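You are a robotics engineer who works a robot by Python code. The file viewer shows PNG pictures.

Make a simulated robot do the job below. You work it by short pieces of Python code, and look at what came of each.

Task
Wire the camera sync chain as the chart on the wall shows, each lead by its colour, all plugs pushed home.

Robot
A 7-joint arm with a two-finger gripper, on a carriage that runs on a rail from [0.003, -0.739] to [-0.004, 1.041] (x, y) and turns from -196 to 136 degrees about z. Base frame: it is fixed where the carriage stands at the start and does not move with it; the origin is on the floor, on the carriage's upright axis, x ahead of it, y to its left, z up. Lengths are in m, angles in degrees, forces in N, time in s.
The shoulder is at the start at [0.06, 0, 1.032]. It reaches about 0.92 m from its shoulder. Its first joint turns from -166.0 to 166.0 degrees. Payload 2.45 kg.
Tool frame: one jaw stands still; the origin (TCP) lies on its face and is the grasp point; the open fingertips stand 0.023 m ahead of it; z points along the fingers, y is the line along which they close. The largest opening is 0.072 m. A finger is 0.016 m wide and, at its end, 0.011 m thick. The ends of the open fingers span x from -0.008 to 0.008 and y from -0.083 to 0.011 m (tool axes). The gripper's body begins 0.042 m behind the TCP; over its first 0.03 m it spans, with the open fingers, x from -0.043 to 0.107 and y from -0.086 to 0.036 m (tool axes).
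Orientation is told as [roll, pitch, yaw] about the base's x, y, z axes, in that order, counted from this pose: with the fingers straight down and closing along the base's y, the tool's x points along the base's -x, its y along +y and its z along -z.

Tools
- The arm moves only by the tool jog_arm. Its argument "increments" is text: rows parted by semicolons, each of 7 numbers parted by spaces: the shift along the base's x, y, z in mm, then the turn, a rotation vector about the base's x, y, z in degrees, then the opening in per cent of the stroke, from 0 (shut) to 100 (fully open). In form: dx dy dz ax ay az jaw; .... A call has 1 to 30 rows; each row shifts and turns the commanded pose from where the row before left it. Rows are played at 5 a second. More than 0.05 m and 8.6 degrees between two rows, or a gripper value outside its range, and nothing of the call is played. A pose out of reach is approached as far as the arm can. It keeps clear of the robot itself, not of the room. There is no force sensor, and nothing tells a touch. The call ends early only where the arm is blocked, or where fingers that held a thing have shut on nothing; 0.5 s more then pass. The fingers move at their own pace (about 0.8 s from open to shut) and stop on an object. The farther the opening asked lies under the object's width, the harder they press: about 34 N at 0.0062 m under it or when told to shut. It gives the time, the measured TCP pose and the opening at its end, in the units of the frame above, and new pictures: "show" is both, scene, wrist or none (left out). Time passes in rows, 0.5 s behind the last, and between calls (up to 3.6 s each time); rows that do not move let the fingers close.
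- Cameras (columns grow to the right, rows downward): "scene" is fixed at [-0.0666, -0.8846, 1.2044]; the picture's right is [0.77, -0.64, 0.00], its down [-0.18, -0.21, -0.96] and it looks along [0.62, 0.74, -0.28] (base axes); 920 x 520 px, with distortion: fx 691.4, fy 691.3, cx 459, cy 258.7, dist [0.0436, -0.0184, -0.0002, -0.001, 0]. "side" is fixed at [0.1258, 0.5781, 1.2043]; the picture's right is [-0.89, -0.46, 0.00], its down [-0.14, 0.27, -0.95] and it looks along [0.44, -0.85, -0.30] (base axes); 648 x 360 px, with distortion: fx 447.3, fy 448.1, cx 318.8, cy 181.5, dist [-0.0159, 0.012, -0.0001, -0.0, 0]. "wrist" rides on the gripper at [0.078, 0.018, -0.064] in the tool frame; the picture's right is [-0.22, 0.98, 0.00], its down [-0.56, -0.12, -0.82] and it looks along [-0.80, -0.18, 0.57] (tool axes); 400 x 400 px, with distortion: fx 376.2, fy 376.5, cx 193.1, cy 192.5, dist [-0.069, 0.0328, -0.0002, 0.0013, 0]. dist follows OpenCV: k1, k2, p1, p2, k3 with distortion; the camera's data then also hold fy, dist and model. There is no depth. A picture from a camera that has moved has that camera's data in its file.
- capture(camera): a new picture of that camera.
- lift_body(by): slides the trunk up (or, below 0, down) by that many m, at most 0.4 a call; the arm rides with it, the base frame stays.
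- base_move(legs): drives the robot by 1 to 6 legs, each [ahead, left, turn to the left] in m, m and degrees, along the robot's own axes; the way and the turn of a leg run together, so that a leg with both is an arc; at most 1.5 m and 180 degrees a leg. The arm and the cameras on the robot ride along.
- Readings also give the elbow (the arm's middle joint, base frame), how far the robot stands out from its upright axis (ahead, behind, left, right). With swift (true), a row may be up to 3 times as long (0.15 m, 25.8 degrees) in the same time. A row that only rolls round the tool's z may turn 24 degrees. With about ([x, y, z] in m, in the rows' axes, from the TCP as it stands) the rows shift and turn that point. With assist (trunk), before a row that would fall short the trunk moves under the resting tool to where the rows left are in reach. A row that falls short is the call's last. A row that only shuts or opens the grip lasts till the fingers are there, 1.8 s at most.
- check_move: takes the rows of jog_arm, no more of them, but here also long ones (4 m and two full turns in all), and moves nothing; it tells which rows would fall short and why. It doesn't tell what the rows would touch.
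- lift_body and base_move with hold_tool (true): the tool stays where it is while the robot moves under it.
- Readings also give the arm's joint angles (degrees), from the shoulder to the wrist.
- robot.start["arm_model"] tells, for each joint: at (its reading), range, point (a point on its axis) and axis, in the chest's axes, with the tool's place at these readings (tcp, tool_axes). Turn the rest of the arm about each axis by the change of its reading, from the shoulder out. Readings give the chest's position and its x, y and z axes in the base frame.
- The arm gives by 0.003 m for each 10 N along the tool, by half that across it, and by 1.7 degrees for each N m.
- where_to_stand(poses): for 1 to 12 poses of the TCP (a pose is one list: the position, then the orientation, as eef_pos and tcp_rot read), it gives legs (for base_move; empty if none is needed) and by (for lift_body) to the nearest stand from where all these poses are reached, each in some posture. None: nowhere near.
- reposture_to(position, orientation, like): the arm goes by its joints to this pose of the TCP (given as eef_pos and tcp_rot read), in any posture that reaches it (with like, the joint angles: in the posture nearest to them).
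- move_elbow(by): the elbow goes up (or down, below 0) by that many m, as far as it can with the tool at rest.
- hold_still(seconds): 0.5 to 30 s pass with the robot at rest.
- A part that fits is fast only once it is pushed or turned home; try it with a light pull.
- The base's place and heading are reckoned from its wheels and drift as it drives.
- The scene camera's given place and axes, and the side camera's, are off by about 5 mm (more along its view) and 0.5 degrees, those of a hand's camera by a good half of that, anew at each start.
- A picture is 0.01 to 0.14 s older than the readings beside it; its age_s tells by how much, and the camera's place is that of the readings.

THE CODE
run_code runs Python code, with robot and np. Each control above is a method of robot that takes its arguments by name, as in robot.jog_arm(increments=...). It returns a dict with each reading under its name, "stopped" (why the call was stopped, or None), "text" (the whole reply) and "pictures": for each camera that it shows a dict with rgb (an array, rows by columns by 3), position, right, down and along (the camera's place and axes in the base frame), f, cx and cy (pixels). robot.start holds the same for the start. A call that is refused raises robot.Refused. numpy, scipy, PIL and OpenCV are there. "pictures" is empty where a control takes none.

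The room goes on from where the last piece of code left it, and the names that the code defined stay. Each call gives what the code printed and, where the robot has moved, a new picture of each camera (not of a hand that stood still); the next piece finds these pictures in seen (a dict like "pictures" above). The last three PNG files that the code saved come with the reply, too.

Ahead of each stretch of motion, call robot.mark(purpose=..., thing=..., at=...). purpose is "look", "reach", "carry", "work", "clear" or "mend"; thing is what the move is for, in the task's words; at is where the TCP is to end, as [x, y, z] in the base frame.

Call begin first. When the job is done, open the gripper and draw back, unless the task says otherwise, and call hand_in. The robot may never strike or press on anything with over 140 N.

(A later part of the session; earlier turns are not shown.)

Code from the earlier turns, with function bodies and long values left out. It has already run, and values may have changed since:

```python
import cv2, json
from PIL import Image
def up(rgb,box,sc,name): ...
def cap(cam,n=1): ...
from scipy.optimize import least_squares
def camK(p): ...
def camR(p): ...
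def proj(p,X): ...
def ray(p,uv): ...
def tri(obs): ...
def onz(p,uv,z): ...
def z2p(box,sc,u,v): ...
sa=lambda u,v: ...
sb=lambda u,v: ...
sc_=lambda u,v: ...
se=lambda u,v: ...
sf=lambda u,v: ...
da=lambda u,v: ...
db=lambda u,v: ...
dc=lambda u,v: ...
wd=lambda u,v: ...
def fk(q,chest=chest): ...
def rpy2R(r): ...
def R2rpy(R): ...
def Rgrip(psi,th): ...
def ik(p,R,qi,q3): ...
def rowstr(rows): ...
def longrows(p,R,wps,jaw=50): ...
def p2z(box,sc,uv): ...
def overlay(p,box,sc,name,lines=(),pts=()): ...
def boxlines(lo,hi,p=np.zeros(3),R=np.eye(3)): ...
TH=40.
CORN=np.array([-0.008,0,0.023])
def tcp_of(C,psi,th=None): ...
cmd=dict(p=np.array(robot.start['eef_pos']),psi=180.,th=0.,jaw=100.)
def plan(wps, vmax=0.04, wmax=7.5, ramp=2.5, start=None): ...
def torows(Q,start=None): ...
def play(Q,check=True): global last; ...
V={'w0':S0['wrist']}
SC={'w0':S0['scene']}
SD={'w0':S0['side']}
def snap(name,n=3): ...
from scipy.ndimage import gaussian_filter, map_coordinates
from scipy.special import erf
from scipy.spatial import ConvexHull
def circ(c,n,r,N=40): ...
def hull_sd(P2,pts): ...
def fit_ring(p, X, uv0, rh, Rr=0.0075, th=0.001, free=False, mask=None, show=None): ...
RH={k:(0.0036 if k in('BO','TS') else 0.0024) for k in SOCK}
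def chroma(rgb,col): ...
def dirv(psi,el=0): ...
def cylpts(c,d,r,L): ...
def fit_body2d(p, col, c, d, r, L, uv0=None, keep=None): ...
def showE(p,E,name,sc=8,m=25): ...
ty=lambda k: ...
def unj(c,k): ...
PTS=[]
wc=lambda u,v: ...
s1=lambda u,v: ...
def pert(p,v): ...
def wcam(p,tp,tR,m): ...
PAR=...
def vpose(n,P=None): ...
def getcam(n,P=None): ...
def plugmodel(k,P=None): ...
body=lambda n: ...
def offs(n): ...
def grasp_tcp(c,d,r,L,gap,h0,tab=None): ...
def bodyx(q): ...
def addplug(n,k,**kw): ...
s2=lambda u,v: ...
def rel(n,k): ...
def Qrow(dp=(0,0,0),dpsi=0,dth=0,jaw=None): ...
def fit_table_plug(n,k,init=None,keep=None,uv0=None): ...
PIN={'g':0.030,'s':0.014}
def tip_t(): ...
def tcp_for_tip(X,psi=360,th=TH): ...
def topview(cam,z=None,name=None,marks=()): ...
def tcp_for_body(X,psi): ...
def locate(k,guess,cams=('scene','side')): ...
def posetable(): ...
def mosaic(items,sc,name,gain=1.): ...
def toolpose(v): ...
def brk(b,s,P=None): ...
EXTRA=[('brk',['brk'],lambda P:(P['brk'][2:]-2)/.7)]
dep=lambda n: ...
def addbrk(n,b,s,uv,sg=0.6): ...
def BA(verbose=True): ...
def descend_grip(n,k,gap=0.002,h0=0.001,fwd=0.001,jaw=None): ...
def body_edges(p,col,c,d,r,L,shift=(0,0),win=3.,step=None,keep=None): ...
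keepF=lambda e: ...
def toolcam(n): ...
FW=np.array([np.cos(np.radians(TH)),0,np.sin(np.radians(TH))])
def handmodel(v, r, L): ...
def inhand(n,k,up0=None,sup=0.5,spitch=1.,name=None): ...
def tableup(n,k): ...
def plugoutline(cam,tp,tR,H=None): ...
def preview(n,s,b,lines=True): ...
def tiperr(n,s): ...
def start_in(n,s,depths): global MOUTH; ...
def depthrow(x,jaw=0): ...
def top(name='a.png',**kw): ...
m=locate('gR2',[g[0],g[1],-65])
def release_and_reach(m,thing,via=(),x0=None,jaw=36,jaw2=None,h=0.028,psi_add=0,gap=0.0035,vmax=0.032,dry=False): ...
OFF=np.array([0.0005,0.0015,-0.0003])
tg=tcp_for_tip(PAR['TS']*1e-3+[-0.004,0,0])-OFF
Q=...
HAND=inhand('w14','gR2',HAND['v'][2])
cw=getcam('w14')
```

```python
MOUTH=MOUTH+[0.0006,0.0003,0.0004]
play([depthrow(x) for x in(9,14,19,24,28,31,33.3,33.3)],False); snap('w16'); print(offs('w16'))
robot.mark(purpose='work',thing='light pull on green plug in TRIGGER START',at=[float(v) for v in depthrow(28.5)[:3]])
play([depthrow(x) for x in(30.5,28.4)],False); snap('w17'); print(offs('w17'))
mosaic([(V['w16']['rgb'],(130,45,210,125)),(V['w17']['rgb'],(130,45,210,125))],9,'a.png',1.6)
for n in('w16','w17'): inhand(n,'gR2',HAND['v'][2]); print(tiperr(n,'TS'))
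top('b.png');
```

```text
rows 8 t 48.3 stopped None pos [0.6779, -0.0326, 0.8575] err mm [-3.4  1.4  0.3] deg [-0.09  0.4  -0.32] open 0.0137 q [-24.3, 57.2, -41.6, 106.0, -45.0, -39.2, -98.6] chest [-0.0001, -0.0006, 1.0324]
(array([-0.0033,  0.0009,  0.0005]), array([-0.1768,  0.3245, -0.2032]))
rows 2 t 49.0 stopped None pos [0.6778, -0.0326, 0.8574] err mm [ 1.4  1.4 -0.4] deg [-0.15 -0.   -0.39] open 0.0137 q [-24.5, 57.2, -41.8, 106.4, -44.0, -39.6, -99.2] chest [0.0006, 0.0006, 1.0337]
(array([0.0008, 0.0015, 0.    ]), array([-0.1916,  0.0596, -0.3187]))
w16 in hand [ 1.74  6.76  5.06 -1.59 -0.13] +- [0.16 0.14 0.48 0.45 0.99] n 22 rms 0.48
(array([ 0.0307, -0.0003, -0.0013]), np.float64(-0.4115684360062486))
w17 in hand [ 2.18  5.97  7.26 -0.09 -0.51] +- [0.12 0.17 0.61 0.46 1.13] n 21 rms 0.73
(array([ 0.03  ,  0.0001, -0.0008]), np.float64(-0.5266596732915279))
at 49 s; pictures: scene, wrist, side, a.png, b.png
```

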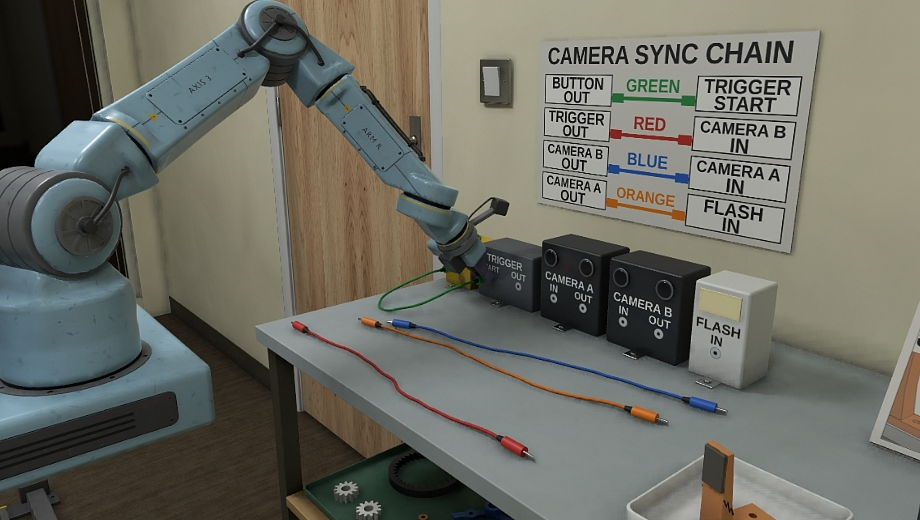

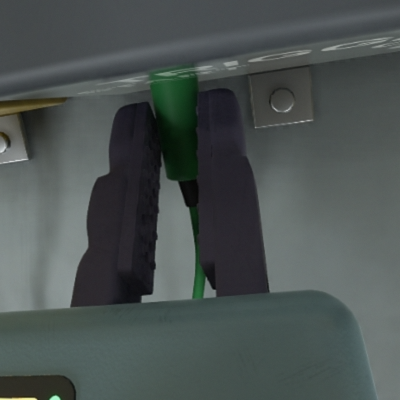

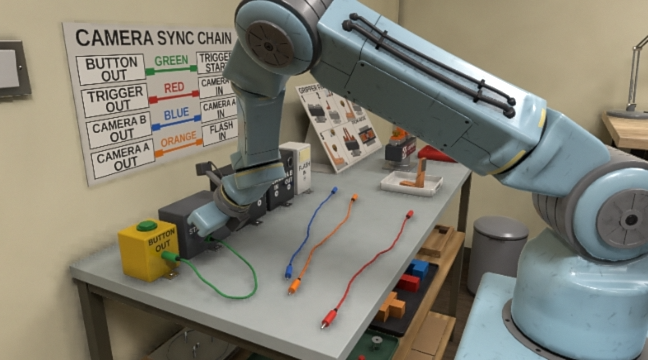

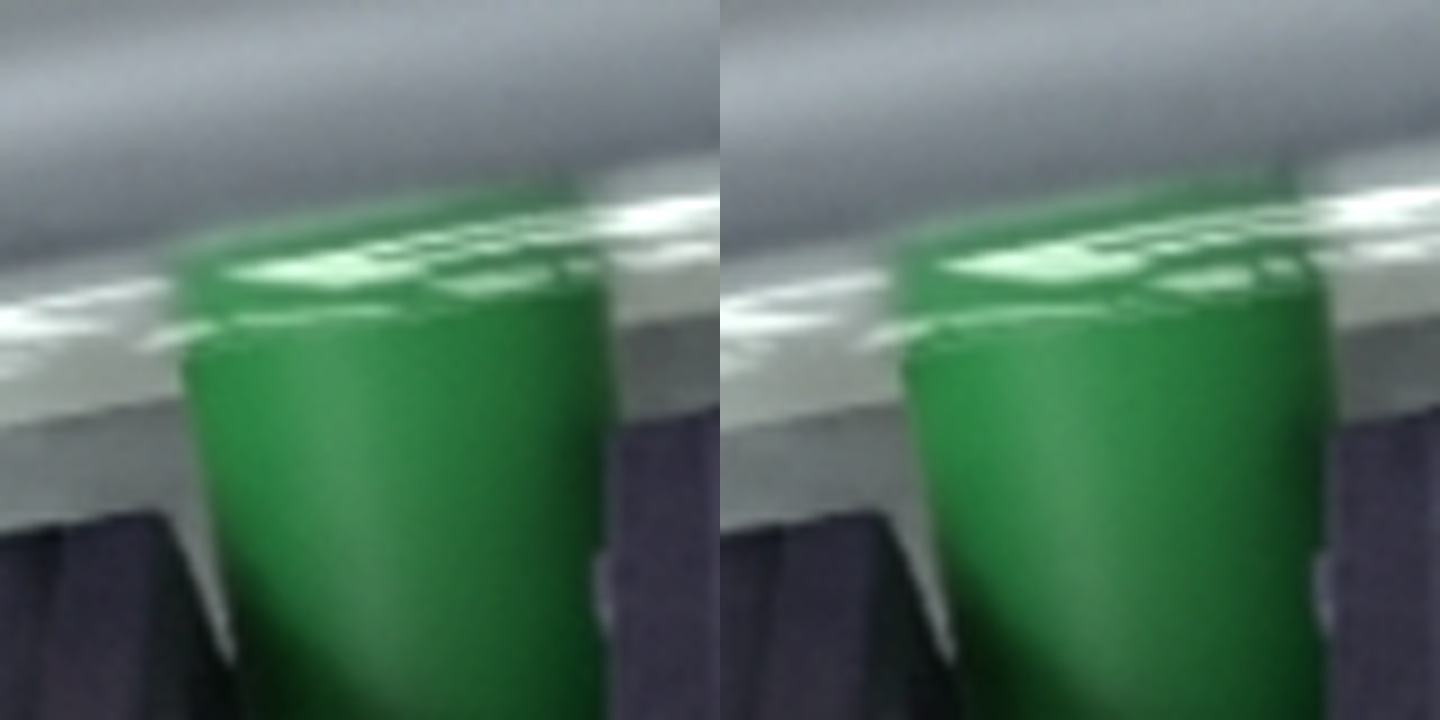

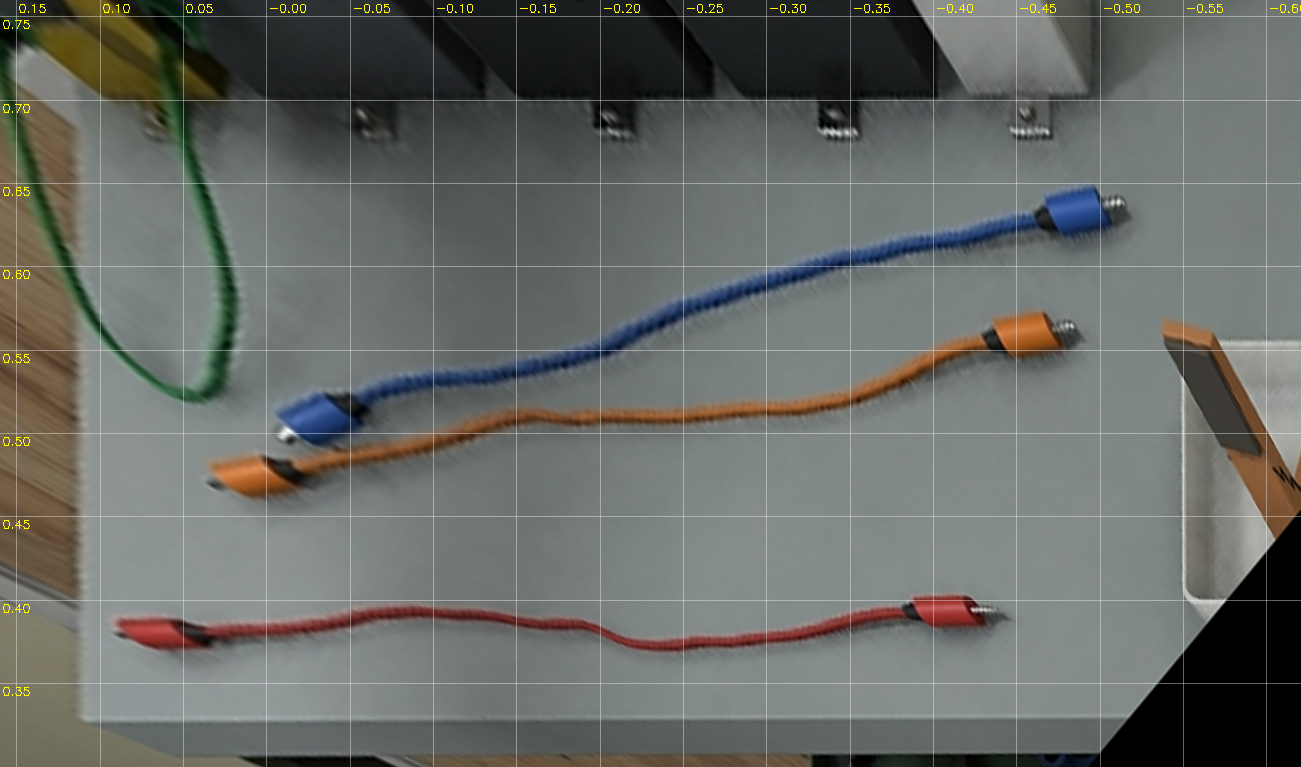

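```python
def seated(k,s,cams=('scene','side'),rgb=None,name=None):
    r,L=(PAR['dim'][:2] if k[0]=='g' else PAR['dim'][2:])*1e-3; X=PAR[s]*1e-3; d=np.array([1.,0,0]); c=X-d*L/2; ims=[]
    for cn in cams:
        p=dict(getcam(cn),rgb=cap(cn,4)['rgb'] if rgb is None else rgb[cn])
        E=body_edges(p,k[0],c,d,r,L,win=2.2,step=0.7)
        if len(E)<8: print(cn,'hidden'); continue
        sl=least_squares(lambda v:np.r_[hull_sd(proj(p,cylpts(c+[-v[0]*1e-3,0,v[1]*1e-3],d,r,L)),E)-v[2],v[2]],[0,0,0.],loss='soft_l1',f_scale=.3)
        print(s,cn,'gap,dz,fat',np.round(sl.x,2),len(E))
        u,v=proj(p,c)[0].astype(int); b=(u-22,v-14,u+22,v+14); P=cylpts(c,d,r,L); h=ConvexHull(proj(p,P)).vertices
        im=overlay(p,b,16,None,[P[np.r_[h,h[0]]]])
        for e in p2z(b,16,E): cv2.circle(im,tuple(int(v) for v in np.round(e)),2,(255,255,255),-1)
        ims.append(im)
    if name and ims: Image.fromarray(np.hstack(ims)).save(name)
seated('g','BO',rgb={'scene':SC['w12']['rgb'],'side':SD['w12']['rgb']},name='a.png'); seated('g','BO',('side',))
ims=[cv2.resize(SD[n]['rgb'][248:266,158:190],None,fx=22,fy=22,interpolation=cv2.INTER_CUBIC) for n in('w10','w11','w12')]
Image.fromarray(np.clip(np.vstack(ims)*1.6,0,255).astype(np.uint8)).save('b.png')
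mosaic([(V['w10']['rgb'],(140,60,205,95)),(V['w11']['rgb'],(140,60,205,95))],12,'c.png',1.4)
```

```text
BO scene gap,dz,fat [-0.46 -0.21 -0.23] 31
BO side gap,dz,fat [ 0.04  0.17 -0.33] 44
BO side gap,dz,fat [ 0.46  0.72 -0.54] 47
at 49 s; pictures: a.png, b.png, c.png
```

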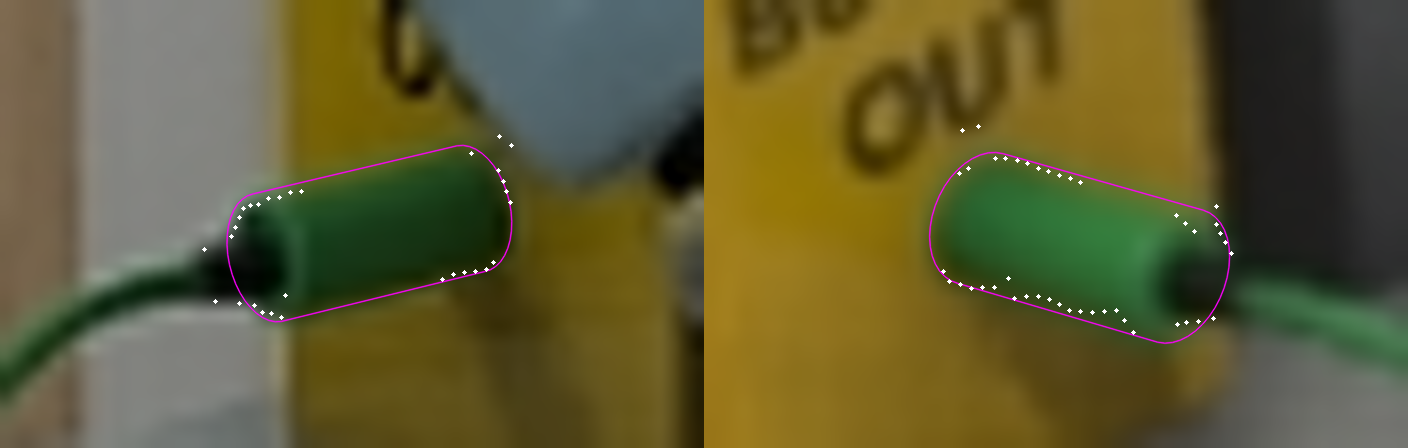

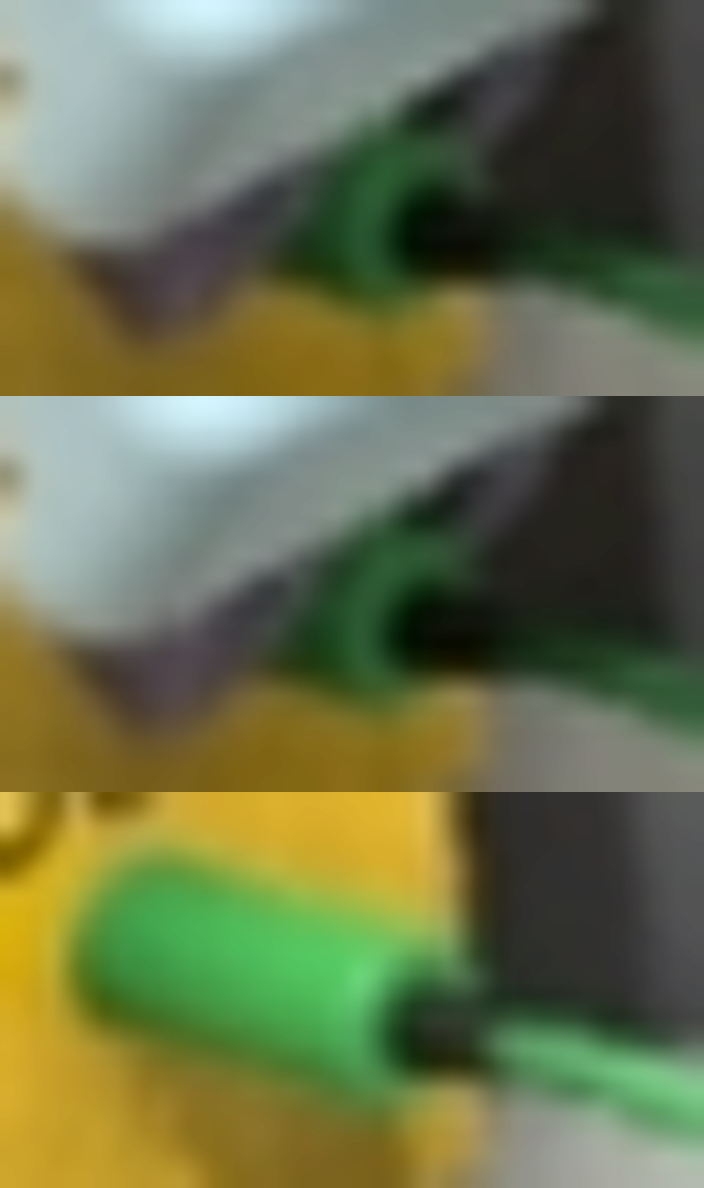

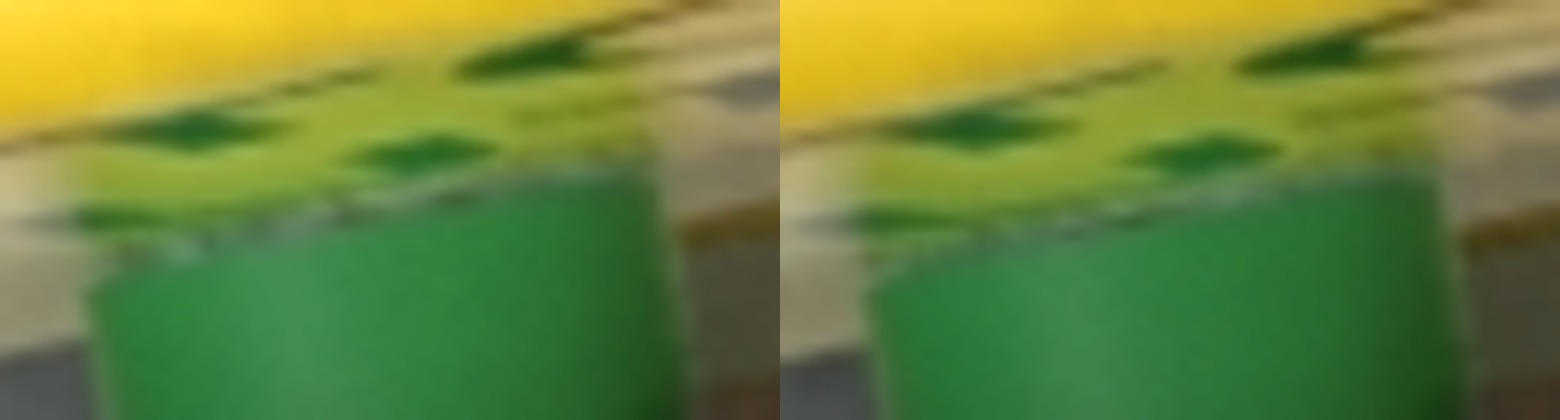

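```python
m=locate('bL2',[0.505,-0.035,120])
def footprint(tg,psi,op):
    R=Rgrip(psi,TH); out=[]
    for y0,y1 in((0,0.011),(-op,-op-0.011)):
        P=np.array([CORN+FW*a+[0,y,0] for a,y in((-0.004,y0),(0.006,y0),(0.006,y1),(-0.004,y1),(-0.004,y0))]); out.append(tg+P@R.T)
    return out
tg,psi=grasp_tcp(*m,0.0025,0.001)
im=top(None,marks=footprint(tg,psi,0.0175)); up(im,(150,330,450,550),4,'a.png')
```

```text
bL2 [504.1 -37.7 115.4] n [45, 32] rms 0.54
at 49 s; pictures: a.png
```

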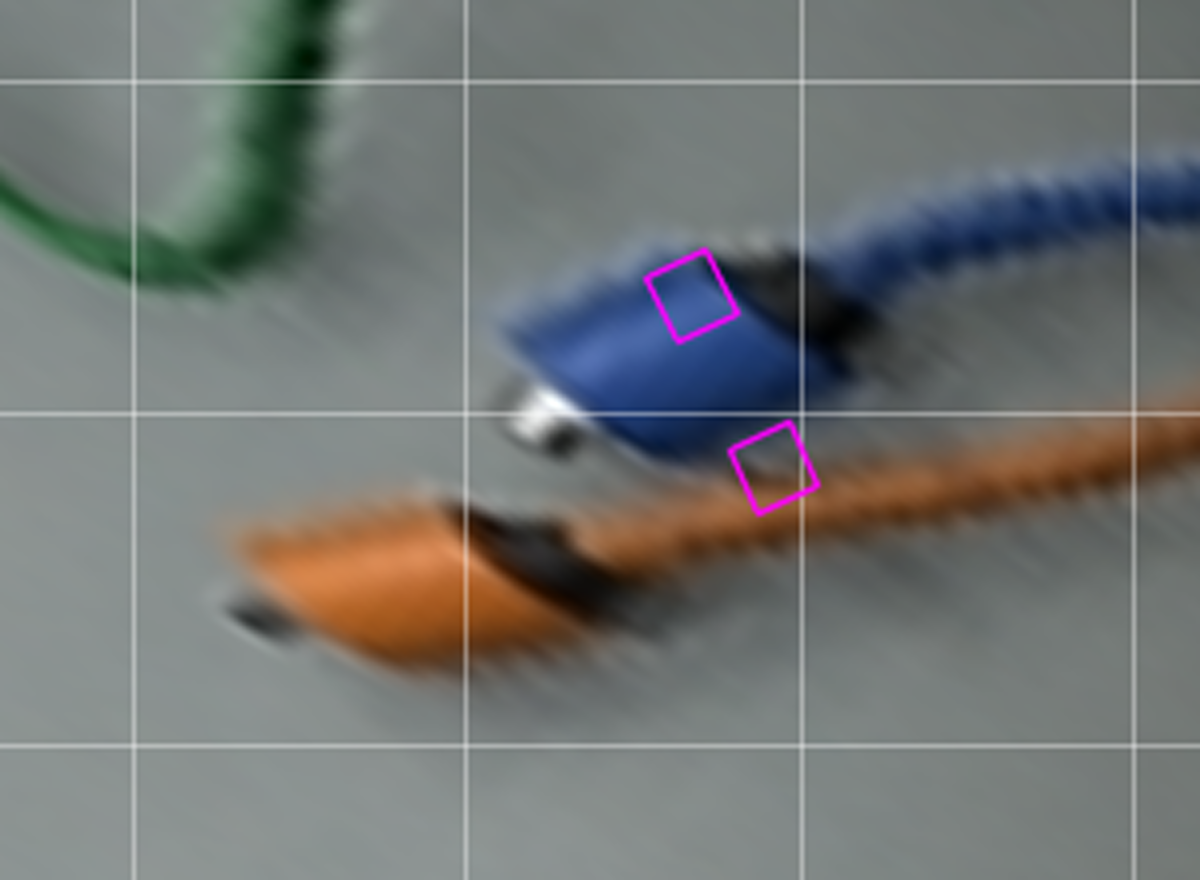

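```python
OFF=np.array([0.0,0.0014,0.0])
Q=release_and_reach(m,'blue lead, left plug',via=[([0.58,-0.04,0.895],420)],jaw2=25,h=0.024,gap=0.004)
snap('w18'); print(offs('w18'))
E=addplug('w18','bL2',keep=keepF); BA(['bL2','vw18','tab','dim']); rel('w18','bL2')
tg,psi=grasp_tcp(*plugmodel('bL2'),0.0035,0.001)
overlay(getcam('w18'),(40,0,300,260),5,'a.png',footprint(tg,psi,last['opening']));
```

```text
18 max body x 0.6646
rows 1 t 49.6 stopped None pos [0.6756, -0.0339, 0.8583] err mm [-0.8  0.1  0.5] deg [-0.08  0.1  -0.02] open 0.0257 q [-24.4, 57.2, -41.9, 106.7, -43.7, -40.0, -99.6] chest [0.0003, 0.0006, 1.0337]
rows 18 t 53.7 stopped None pos [0.5188, -0.0478, 0.8488] err mm [-0.6  0.6  0.4] deg [ 0.12 -0.03 -0.23] open 0.0184 q [-10.6, 60.5, -42.0, 99.8, -89.5, -101.0, -146.6] chest [0.0003, 0.0007, 1.0334]
(array([-0.0008,  0.001 , -0.0006]), array([ 0.051 , -0.1083, -0.0591]))
tab [800.75] +- [0.47]
dim [ 7.44 29.91  5.84 29.07] +- [0.07 0.17 0.12 0.25]
bL2 [504.48 -37.87 115.62] +- [0.41 0.45 0.59]
vw18 [-0.52  0.21 -0.26  0.    0.01 -0.  ] +- [0.39 0.43 0.49 0.08 0.08 0.08]
large []
corner above table 24.09, gap 2.57, behind front 20.23, yaw diff 0.32
at 54 s; pictures: scene, wrist, side, a.png
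```

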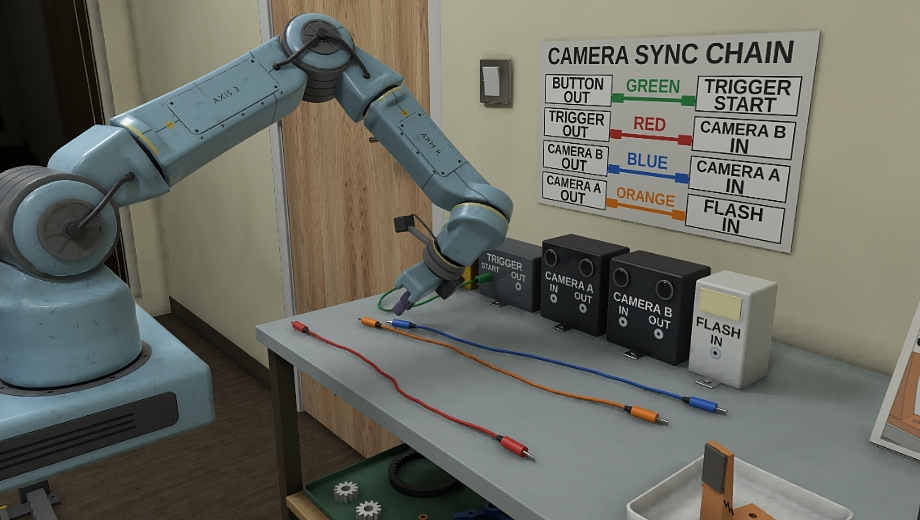

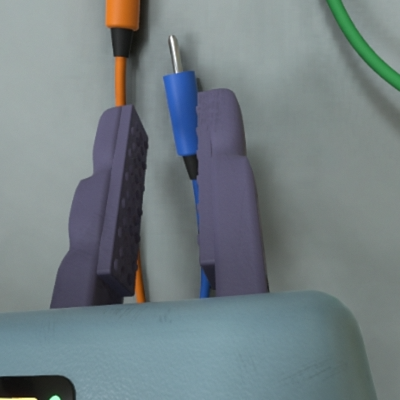

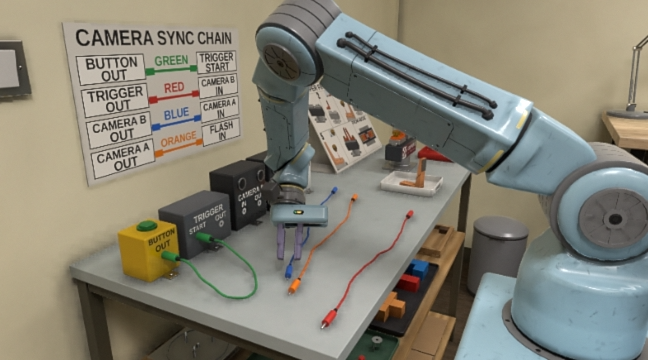

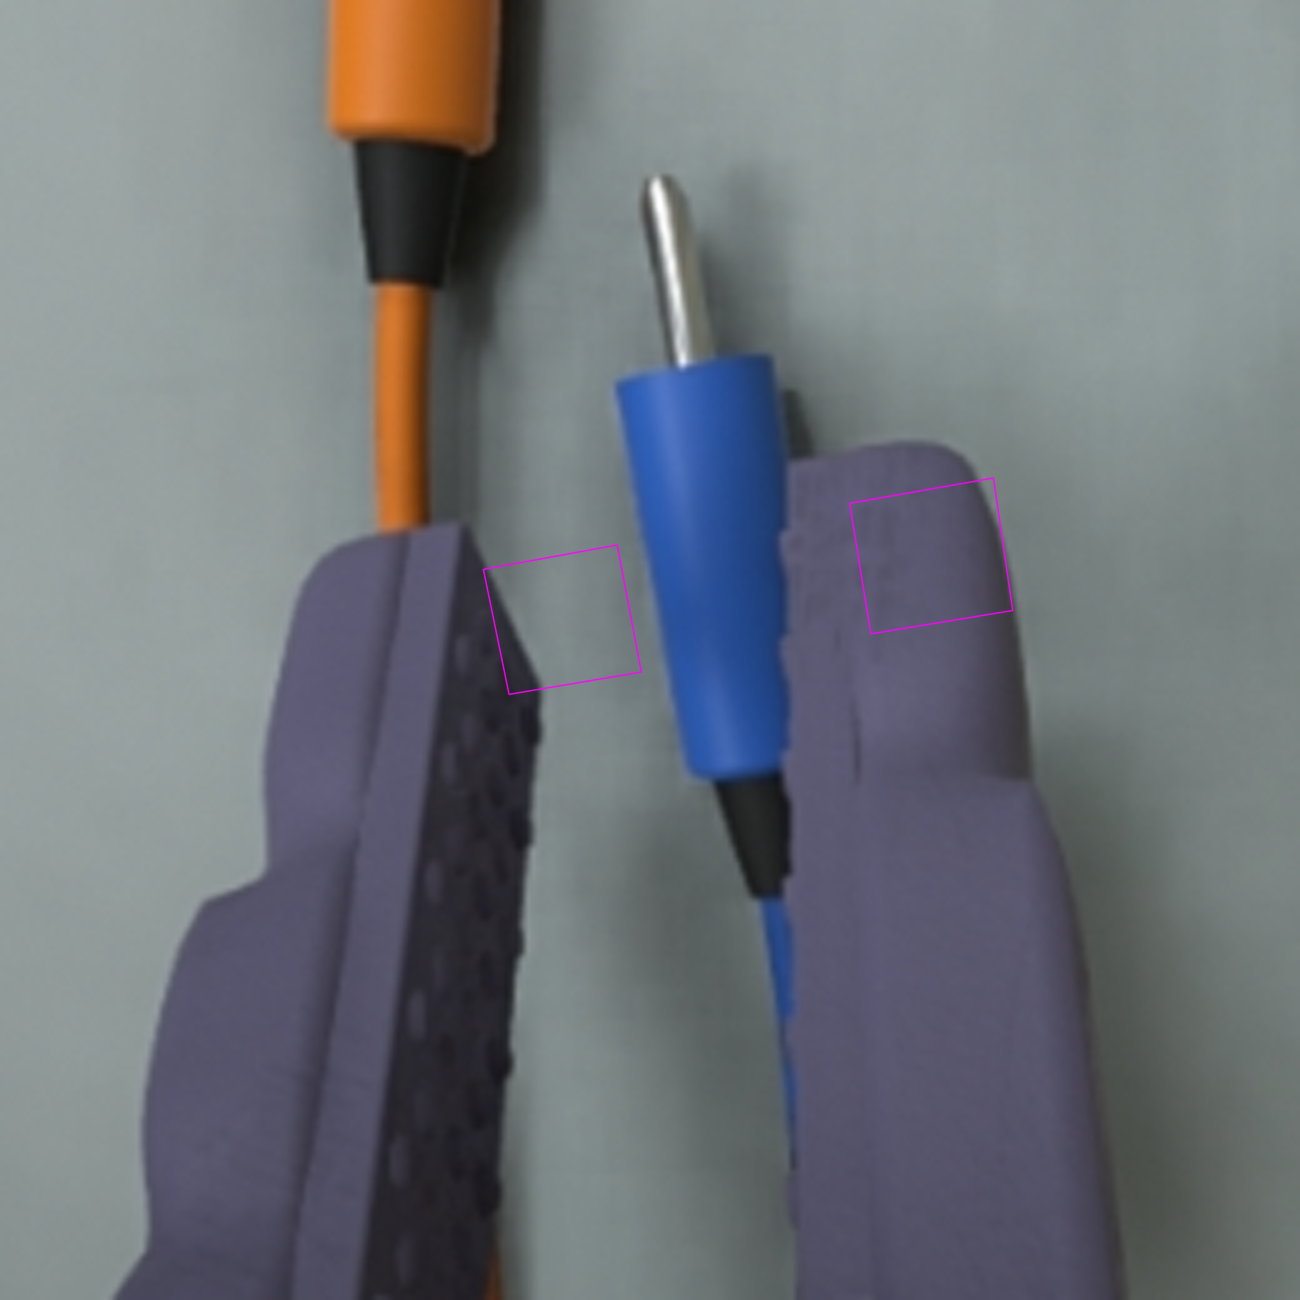

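```python
p=getcam('w18'); z0=PAR['tab'][0]*1e-3
s=least_squares(lambda v:hull_sd(proj(p,cylpts(np.r_[v[:2]*1e-3,z0+v[3]*1e-3],dirv(v[2]),v[3]*1e-3,v[4]*1e-3)),E)-PAR['fat'][2],np.r_[PAR['bL2'],6,30],loss='soft_l1',f_scale=.3); print(s.x,np.std(s.fun),PAR['fat'])
EXTRA.append(('dimS',['dim'],lambda P,a=s.x[3:].copy():(P['dim'][2:]-a)/np.array([.05,.08])))
BA(['bL2','vw18','tab','dim','line']); rel('w18','bL2')
c,d,r_,L=plugmodel('bL2'); tip=onz(getcam('w18'),z2p((40,0),5,660,176),c[2]); print('pin',(tip-c)@d-L/2,np.cross(d,tip-c))
descend_grip('w18','bL2',gap=0.003,h0=0.0006,fwd=0.0015); snap('w19'); print(tableup('w19','bL2'))
HAND=inhand('w19','bL2',tableup('w19','bL2'),name='a.png')
```

```text
[504.6065 -37.9227 115.6633   5.9022  29.4109] 0.13489240464322724 [-0.0702 -0.1108 -0.1888]
tab [800.59] +- [0.45]
dim [ 7.49 30.01  5.9  29.38] +- [0.06 0.15 0.05 0.08]
line [703.19  -3.58 840.52] +- [0.37 1.29 0.49]
bL2 [504.48 -37.91 115.6 ] +- [0.41 0.44 0.59]
vw18 [-0.51  0.22 -0.07  0.    0.01 -0.  ] +- [0.39 0.43 0.46 0.08 0.08 0.08]
large []
corner above table 24.44, gap 2.55, behind front 20.35, yaw diff 0.29
pin 0.013572891680128544 [ 0.      0.     -0.0002]
rows 7 t 55.6 stopped None pos [0.519, -0.0431, 0.8236] err mm [ 0.9  1.1 -1. ] deg [-0.   -0.    0.04] open 0.0104 q [-10.6, 63.2, -40.9, 99.4, -88.6, -98.9, -148.8] chest [0.0003, 0.0006, 1.0334]
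5.916618354698477
w19 in hand [ 0.58  4.8   7.43 -0.31 -0.53] +- [0.07 0.1  0.4  0.3  0.95] n 32 rms 0.23
at 56 s; pictures: scene, wrist, side, a.png
```

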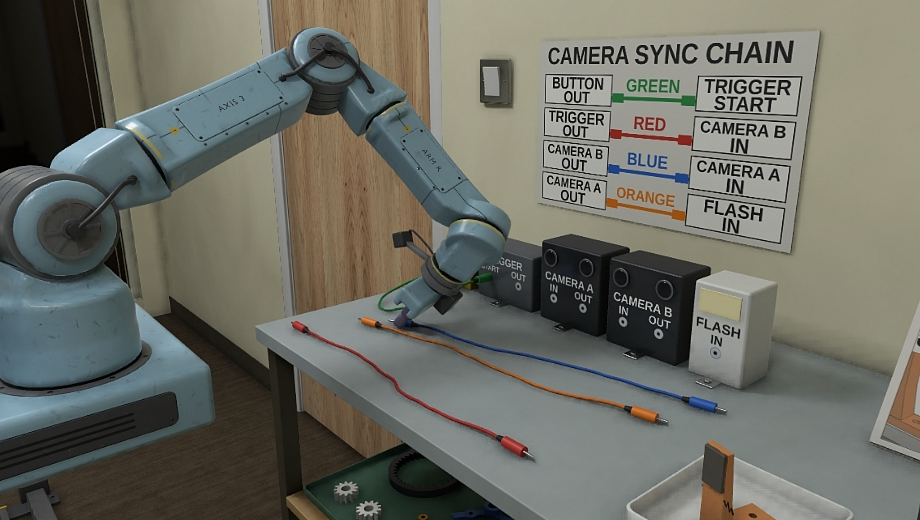

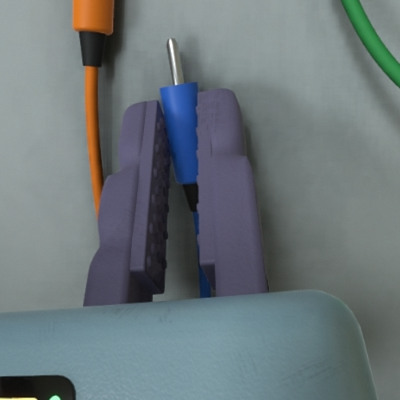

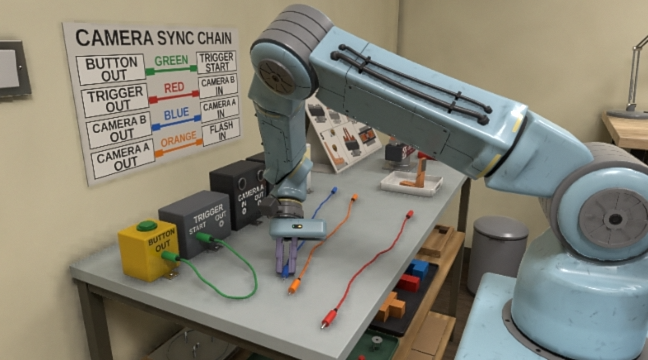

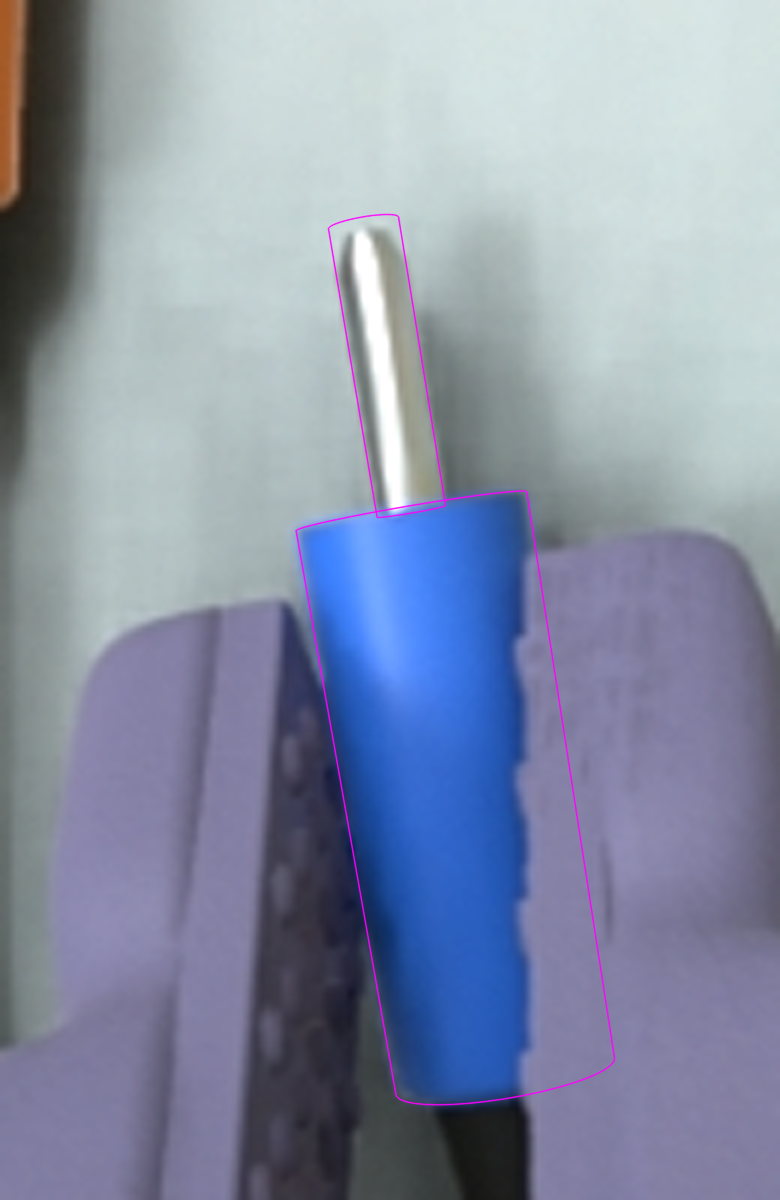

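```python
p=toolcam('w19'); E=fit_body2d(p,'b',HAND['c'],HAND['d'],HAND['r'],HAND['L'],keep=keepF)
s=least_squares(lambda v:hull_sd(proj(p,cylpts(*handmodel([v[0],v[1],6.1,v[2],0],v[3]*1e-3,v[4]*1e-3))),E)-PAR['fat'][2],[.5,5,0,6,30],loss='soft_l1',f_scale=.3); print(s.x,np.std(s.fun))
EXTRA[:]=[e for e in EXTRA if e[0]!='dimS']; DS=np.array([5.97,(s.x[4]*2+29.4)/3]); EXTRA.append(('dimS',['dim'],lambda P:(P['dim'][2:]-DS)/np.array([.02,.03]))); PAR['dim'][2:]=DS
PIN['s']=0.0138
HAND=inhand('w19','bL2',6.0,sup=.3)
tg=tcp_for_tip(PAR['AI']*1e-3+[-0.005,0,0])-OFF
Q=plan([(cmd['p']+[0.006,-0.006,0.03],cmd['psi']-3,TH,0),([0.595,-0.135,0.89],415,TH,0),(tg+[-0.016,0.002,0.010],365,TH,0),(tg,360,TH,0)],vmax=0.02,wmax=7.5,ramp=2.5)
print(len(Q),np.round([(q[:3]+Rgrip(q[3],q[4])@tip_t()) for q in Q[::2]],3),max(bodyx(q)[0] for q in Q))
robot.mark(purpose='carry',thing='blue plug to CAMERA A IN',at=[float(v) for v in tg])
play(Q); snap('w20'); print(offs('w20'))
HAND=inhand('w20','bL2',6.0,sup=.3); preview('w20','AI','A'); top('c.png');
```

```text
[ 0.4693  5.1008 -0.5612  5.8903 29.8436] 0.22909979681645623
w19 in hand [ 0.45  5.    6.26 -0.26 -0.78] +- [0.08 0.08 0.29 0.31 1.04] n 32 rms 0.20
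20 [[ 0.498 -0.012  0.812]
 [ 0.507 -0.018  0.84 ]
 [ 0.535 -0.038  0.856]
 [ 0.562 -0.059  0.865]
 [ 0.589 -0.081  0.871]
 [ 0.614 -0.102  0.873]
 [ 0.635 -0.123  0.87 ]
 [ 0.654 -0.144  0.865]
 [ 0.672 -0.165  0.856]
 [ 0.695 -0.177  0.843]] 0.6502447009091082
rows 20 t 60.0 stopped None pos [0.6585, -0.1823, 0.8566] err mm [-1.9  0.2 -0.9] deg [-0.   0.1  0.1] open 0.0104 q [-8.3, 59.1, -43.6, 103.3, -48.5, -51.1, -99.0] chest [0.0003, 0.0006, 1.0334]
(array([-0.0018,  0.0003, -0.0008]), array([-0.1055,  0.0976,  0.0757]))
w20 in hand [ 0.43  5.1   6.25 -0.14 -0.67] +- [0.09 0.15 0.4  0.48 1.11] n 20 rms 0.34
tip - socket mm [-6.89 -0.96 -0.85] dir [-0.07 -0.77]
at 60 s; pictures: scene, wrist, side, a.png, b.png, c.png
```

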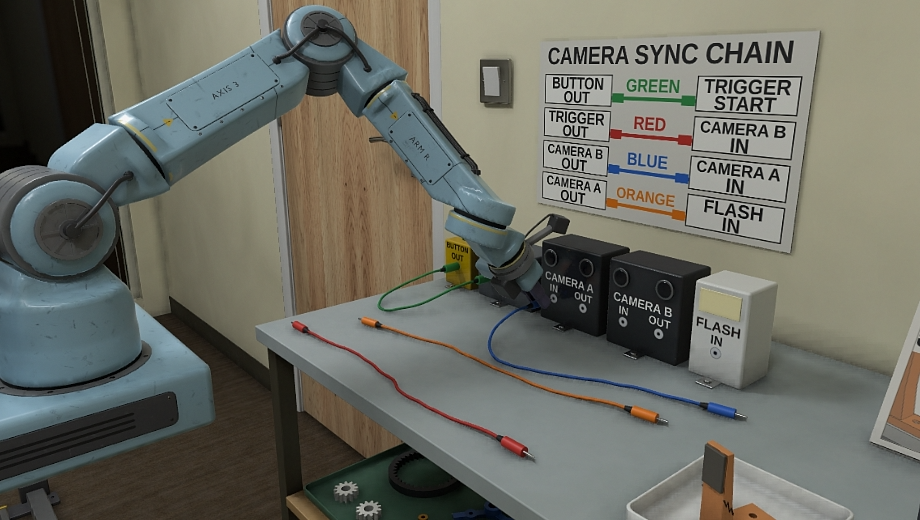

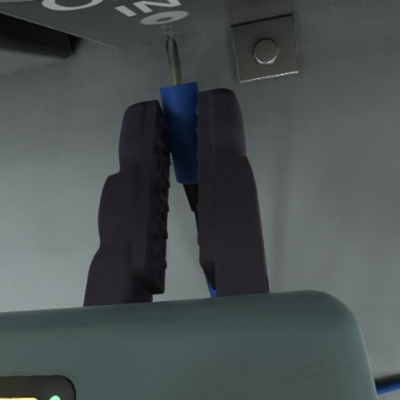

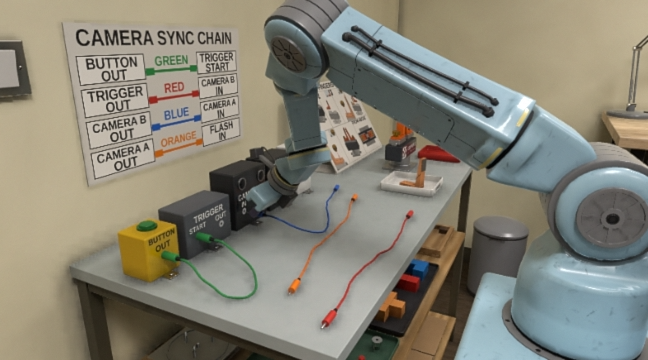

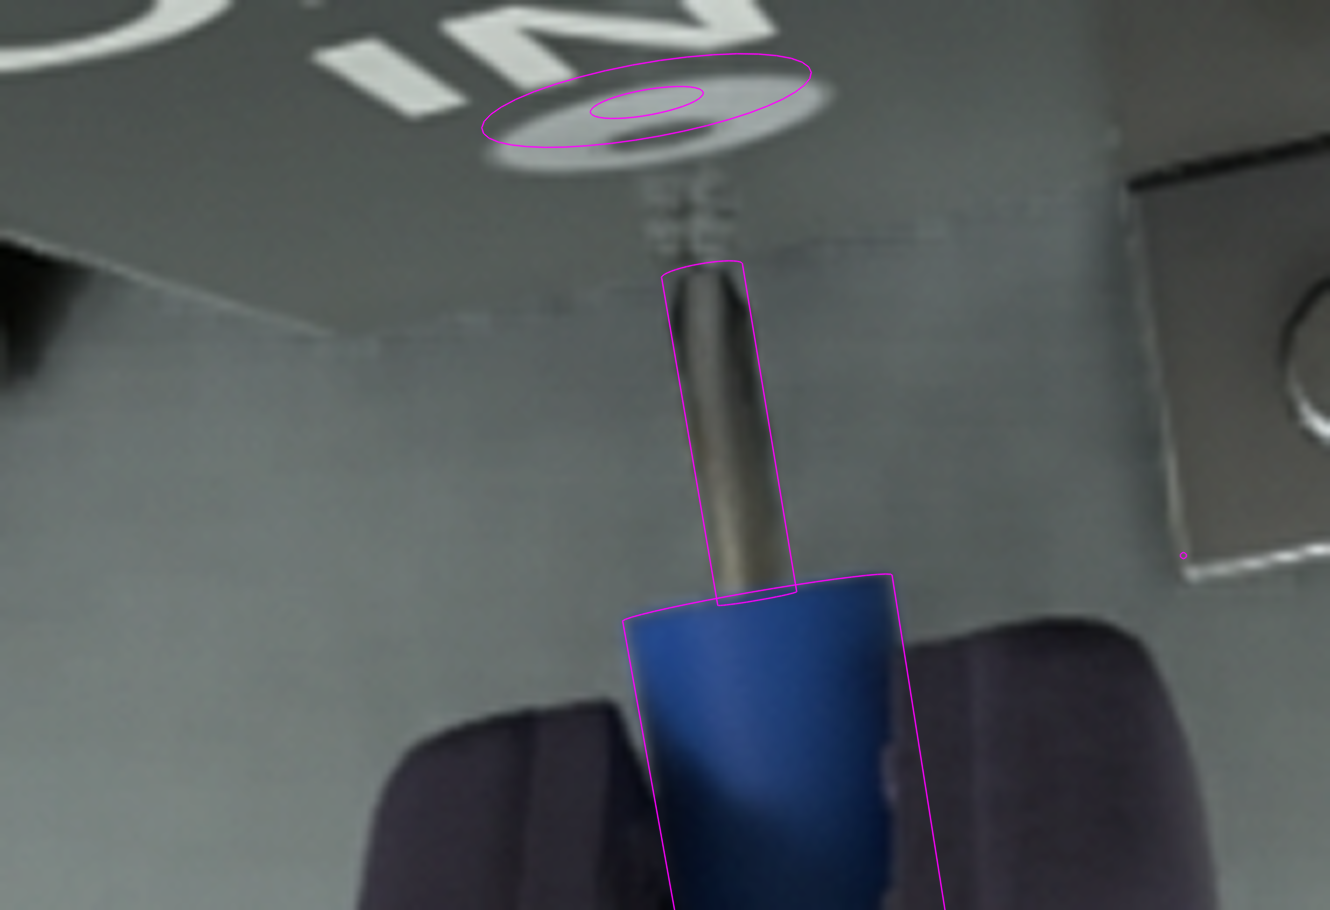

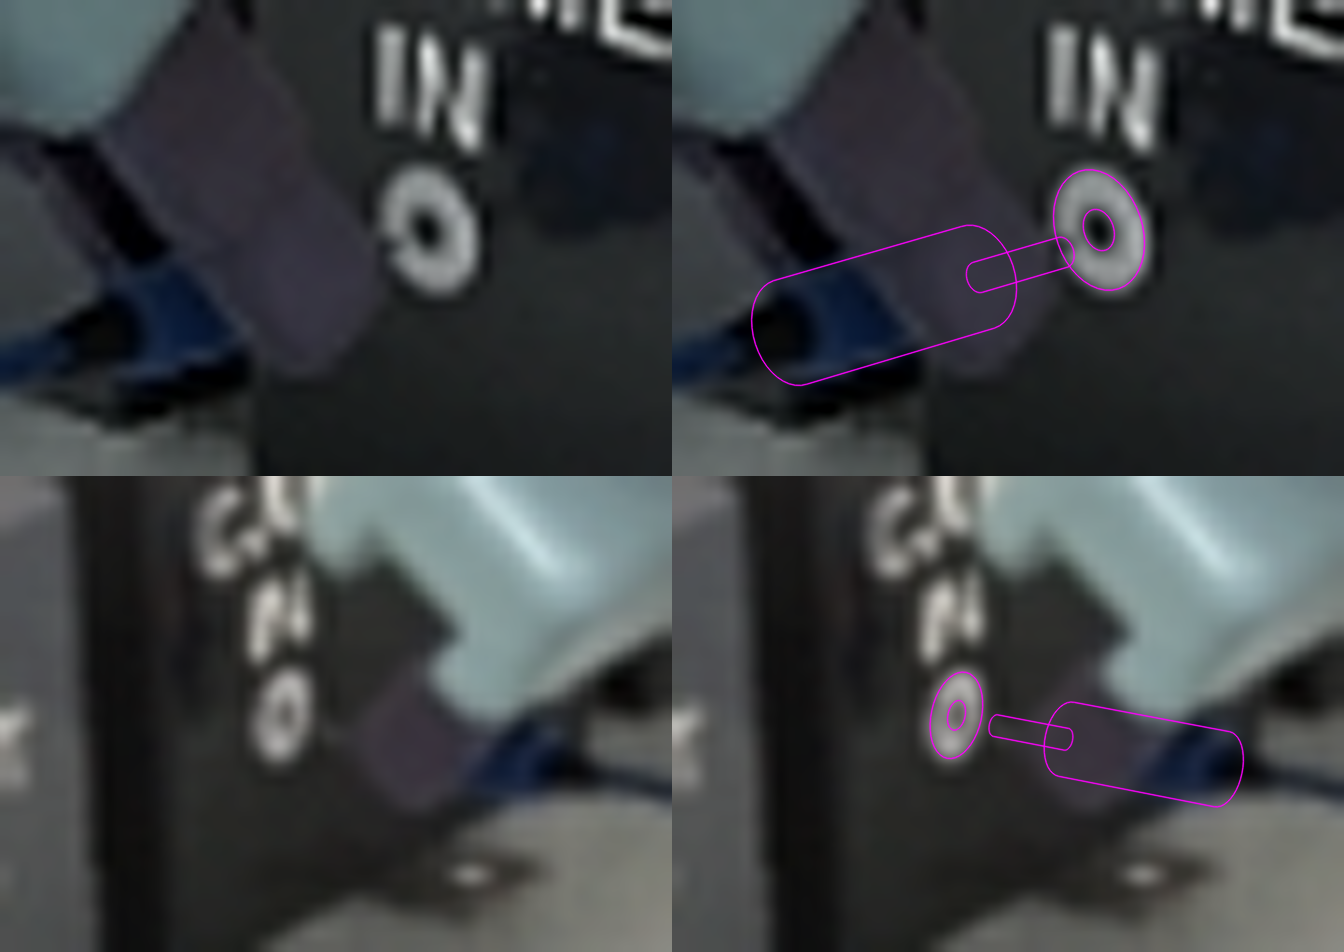

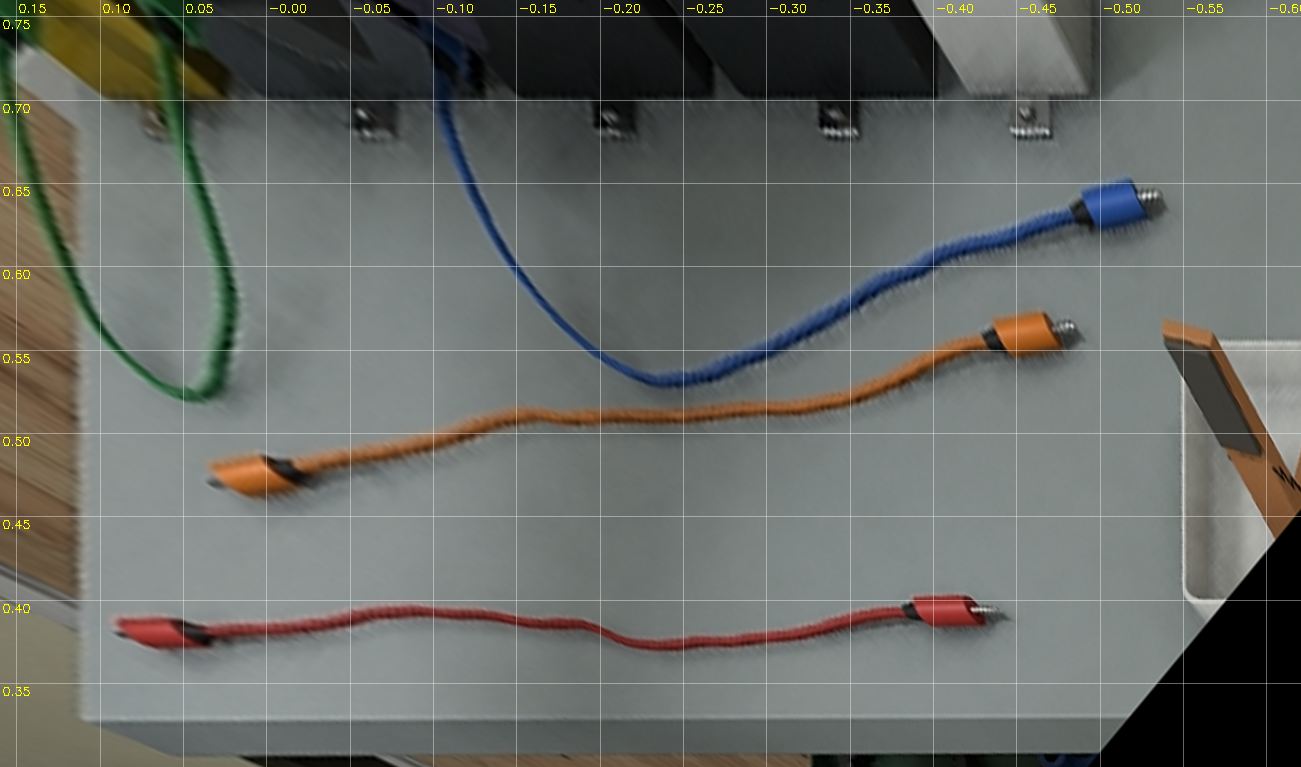

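```python
def wring(n,s):
    p=getcam(n); X=PAR[s]*1e-3; c0=proj(p,X)[0]; g=p['rgb'].astype(float).mean(2)
    Po=proj(p,np.r_[circ(X,[1,0,0],.0072),circ(X+[.0003,0,0],[1,0,0],.0072)])-c0; Ph=proj(p,circ(X-[.0004,0,0],[1,0,0],RH[s]))-c0
    def res(v,px):
        I=g[px[:,1],px[:,0]]; A=np.c_[np.ones(len(px)),.5-.5*erf(hull_sd(Po*v[2],px-v[:2])/1.1),.5-.5*erf(hull_sd(Ph,px-v[:2])/1.1)]
        return A@np.linalg.lstsq(A,I,rcond=None)[0]-I,I
    yy,xx=np.mgrid[max(0,int(c0[1])-22):int(c0[1])+22,int(c0[0])-36:int(c0[0])+36]; PX=np.c_[xx.ravel(),yy.ravel()]
    best=None
    for du in range(-6,7,2):
        for dv in range(-6,7,1):
            c=c0+[du,dv]; px=PX[hull_sd(Po,PX-c)<2]; r,I=res(np.r_[c,1],px); sc=r.var()/I.var()
            if best is None or sc<best[0]: best=(sc,c,px)
    r=least_squares(lambda v:res(v,best[2])[0],np.r_[best[1],1],loss='soft_l1',f_scale=5); print('ring',np.round(r.x,2),'shift',np.round(r.x[:2]-c0,2),'score %.2f'%best[0]); return r.x[:2]
def wbrk(n,b):
    # ends of the bright front edge of a bracket
    p=getcam(n); g=p['rgb'].astype(float).mean(2); A,B=proj(p,[brk(b,1),brk(b,-1)]); e=(B-A)/np.linalg.norm(B-A); nn=np.array([-e[1],e[0]]); out={}
    for s,P,sg in((1,A,1),(-1,B,-1)):
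        if not(8<P[0]<392 and 8<P[1]<280) or (105<P[0]<250 and P[1]>84) or (155<P[0]<203 and P[1]>30): continue
        ts=np.arange(-4,4.01,.1); pr=[map_coordinates(g,(P+nn*t+np.outer(np.arange(4,14)*sg,e))[:,::-1].T,order=3).mean() for t in ts]; P=P+nn*ts[np.argmax(pr)]
        ts=np.arange(-6,6.01,.1); pr=gaussian_filter(map_coordinates(g,(P+np.outer(ts*sg,e))[:,::-1].T,order=3),3); j=np.diff(pr).argmax()
        out[s]=P+e*sg*(ts[j]+0.9); print('bracket',s,np.round(out[s]-(A if s==1 else B),2))
    return out
PTS.append(('w20','AI',wring('w20','AI'),0.4)); BA([])
for s_,uv in wbrk('w20','A').items(): addbrk('w20','A',s_,uv)
BA(['AI','vw20','line','tab','mount']); print(tiperr('w20','AI')); preview('w20','AI','A')
```

```text
ring [163.9   17.88   0.93] shift [1.99 3.71] score 0.14
large []
bracket 1 [0.02 0.71]
bracket -1 [-1.41  0.65]
mount [ 1.42 -2.45 -0.1  -0.25  0.05 -0.17] +- [0.38 0.36 0.39 0.09 0.09 0.09]
tab [800.44] +- [0.44]
line [703.09  -3.33 840.43] +- [0.31 1.25 0.48]
AI [ 703.02 -176.42  840.45] +- [0.3  0.34 0.49]
vw20 [ 0.78  0.12  0.4  -0.01 -0.02  0.01] +- [0.27 0.3  0.46 0.08 0.08 0.08]
large [('Tscenew1', array([-2.,  0.]))]
(array([-0.006 , -0.0007, -0.0003]), np.float64(-0.24924666087541797))
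tip - socket mm [-5.98 -0.66 -0.34] dir [-0.06 -0.75]
at 60 s; pictures: a.png, b.png
```

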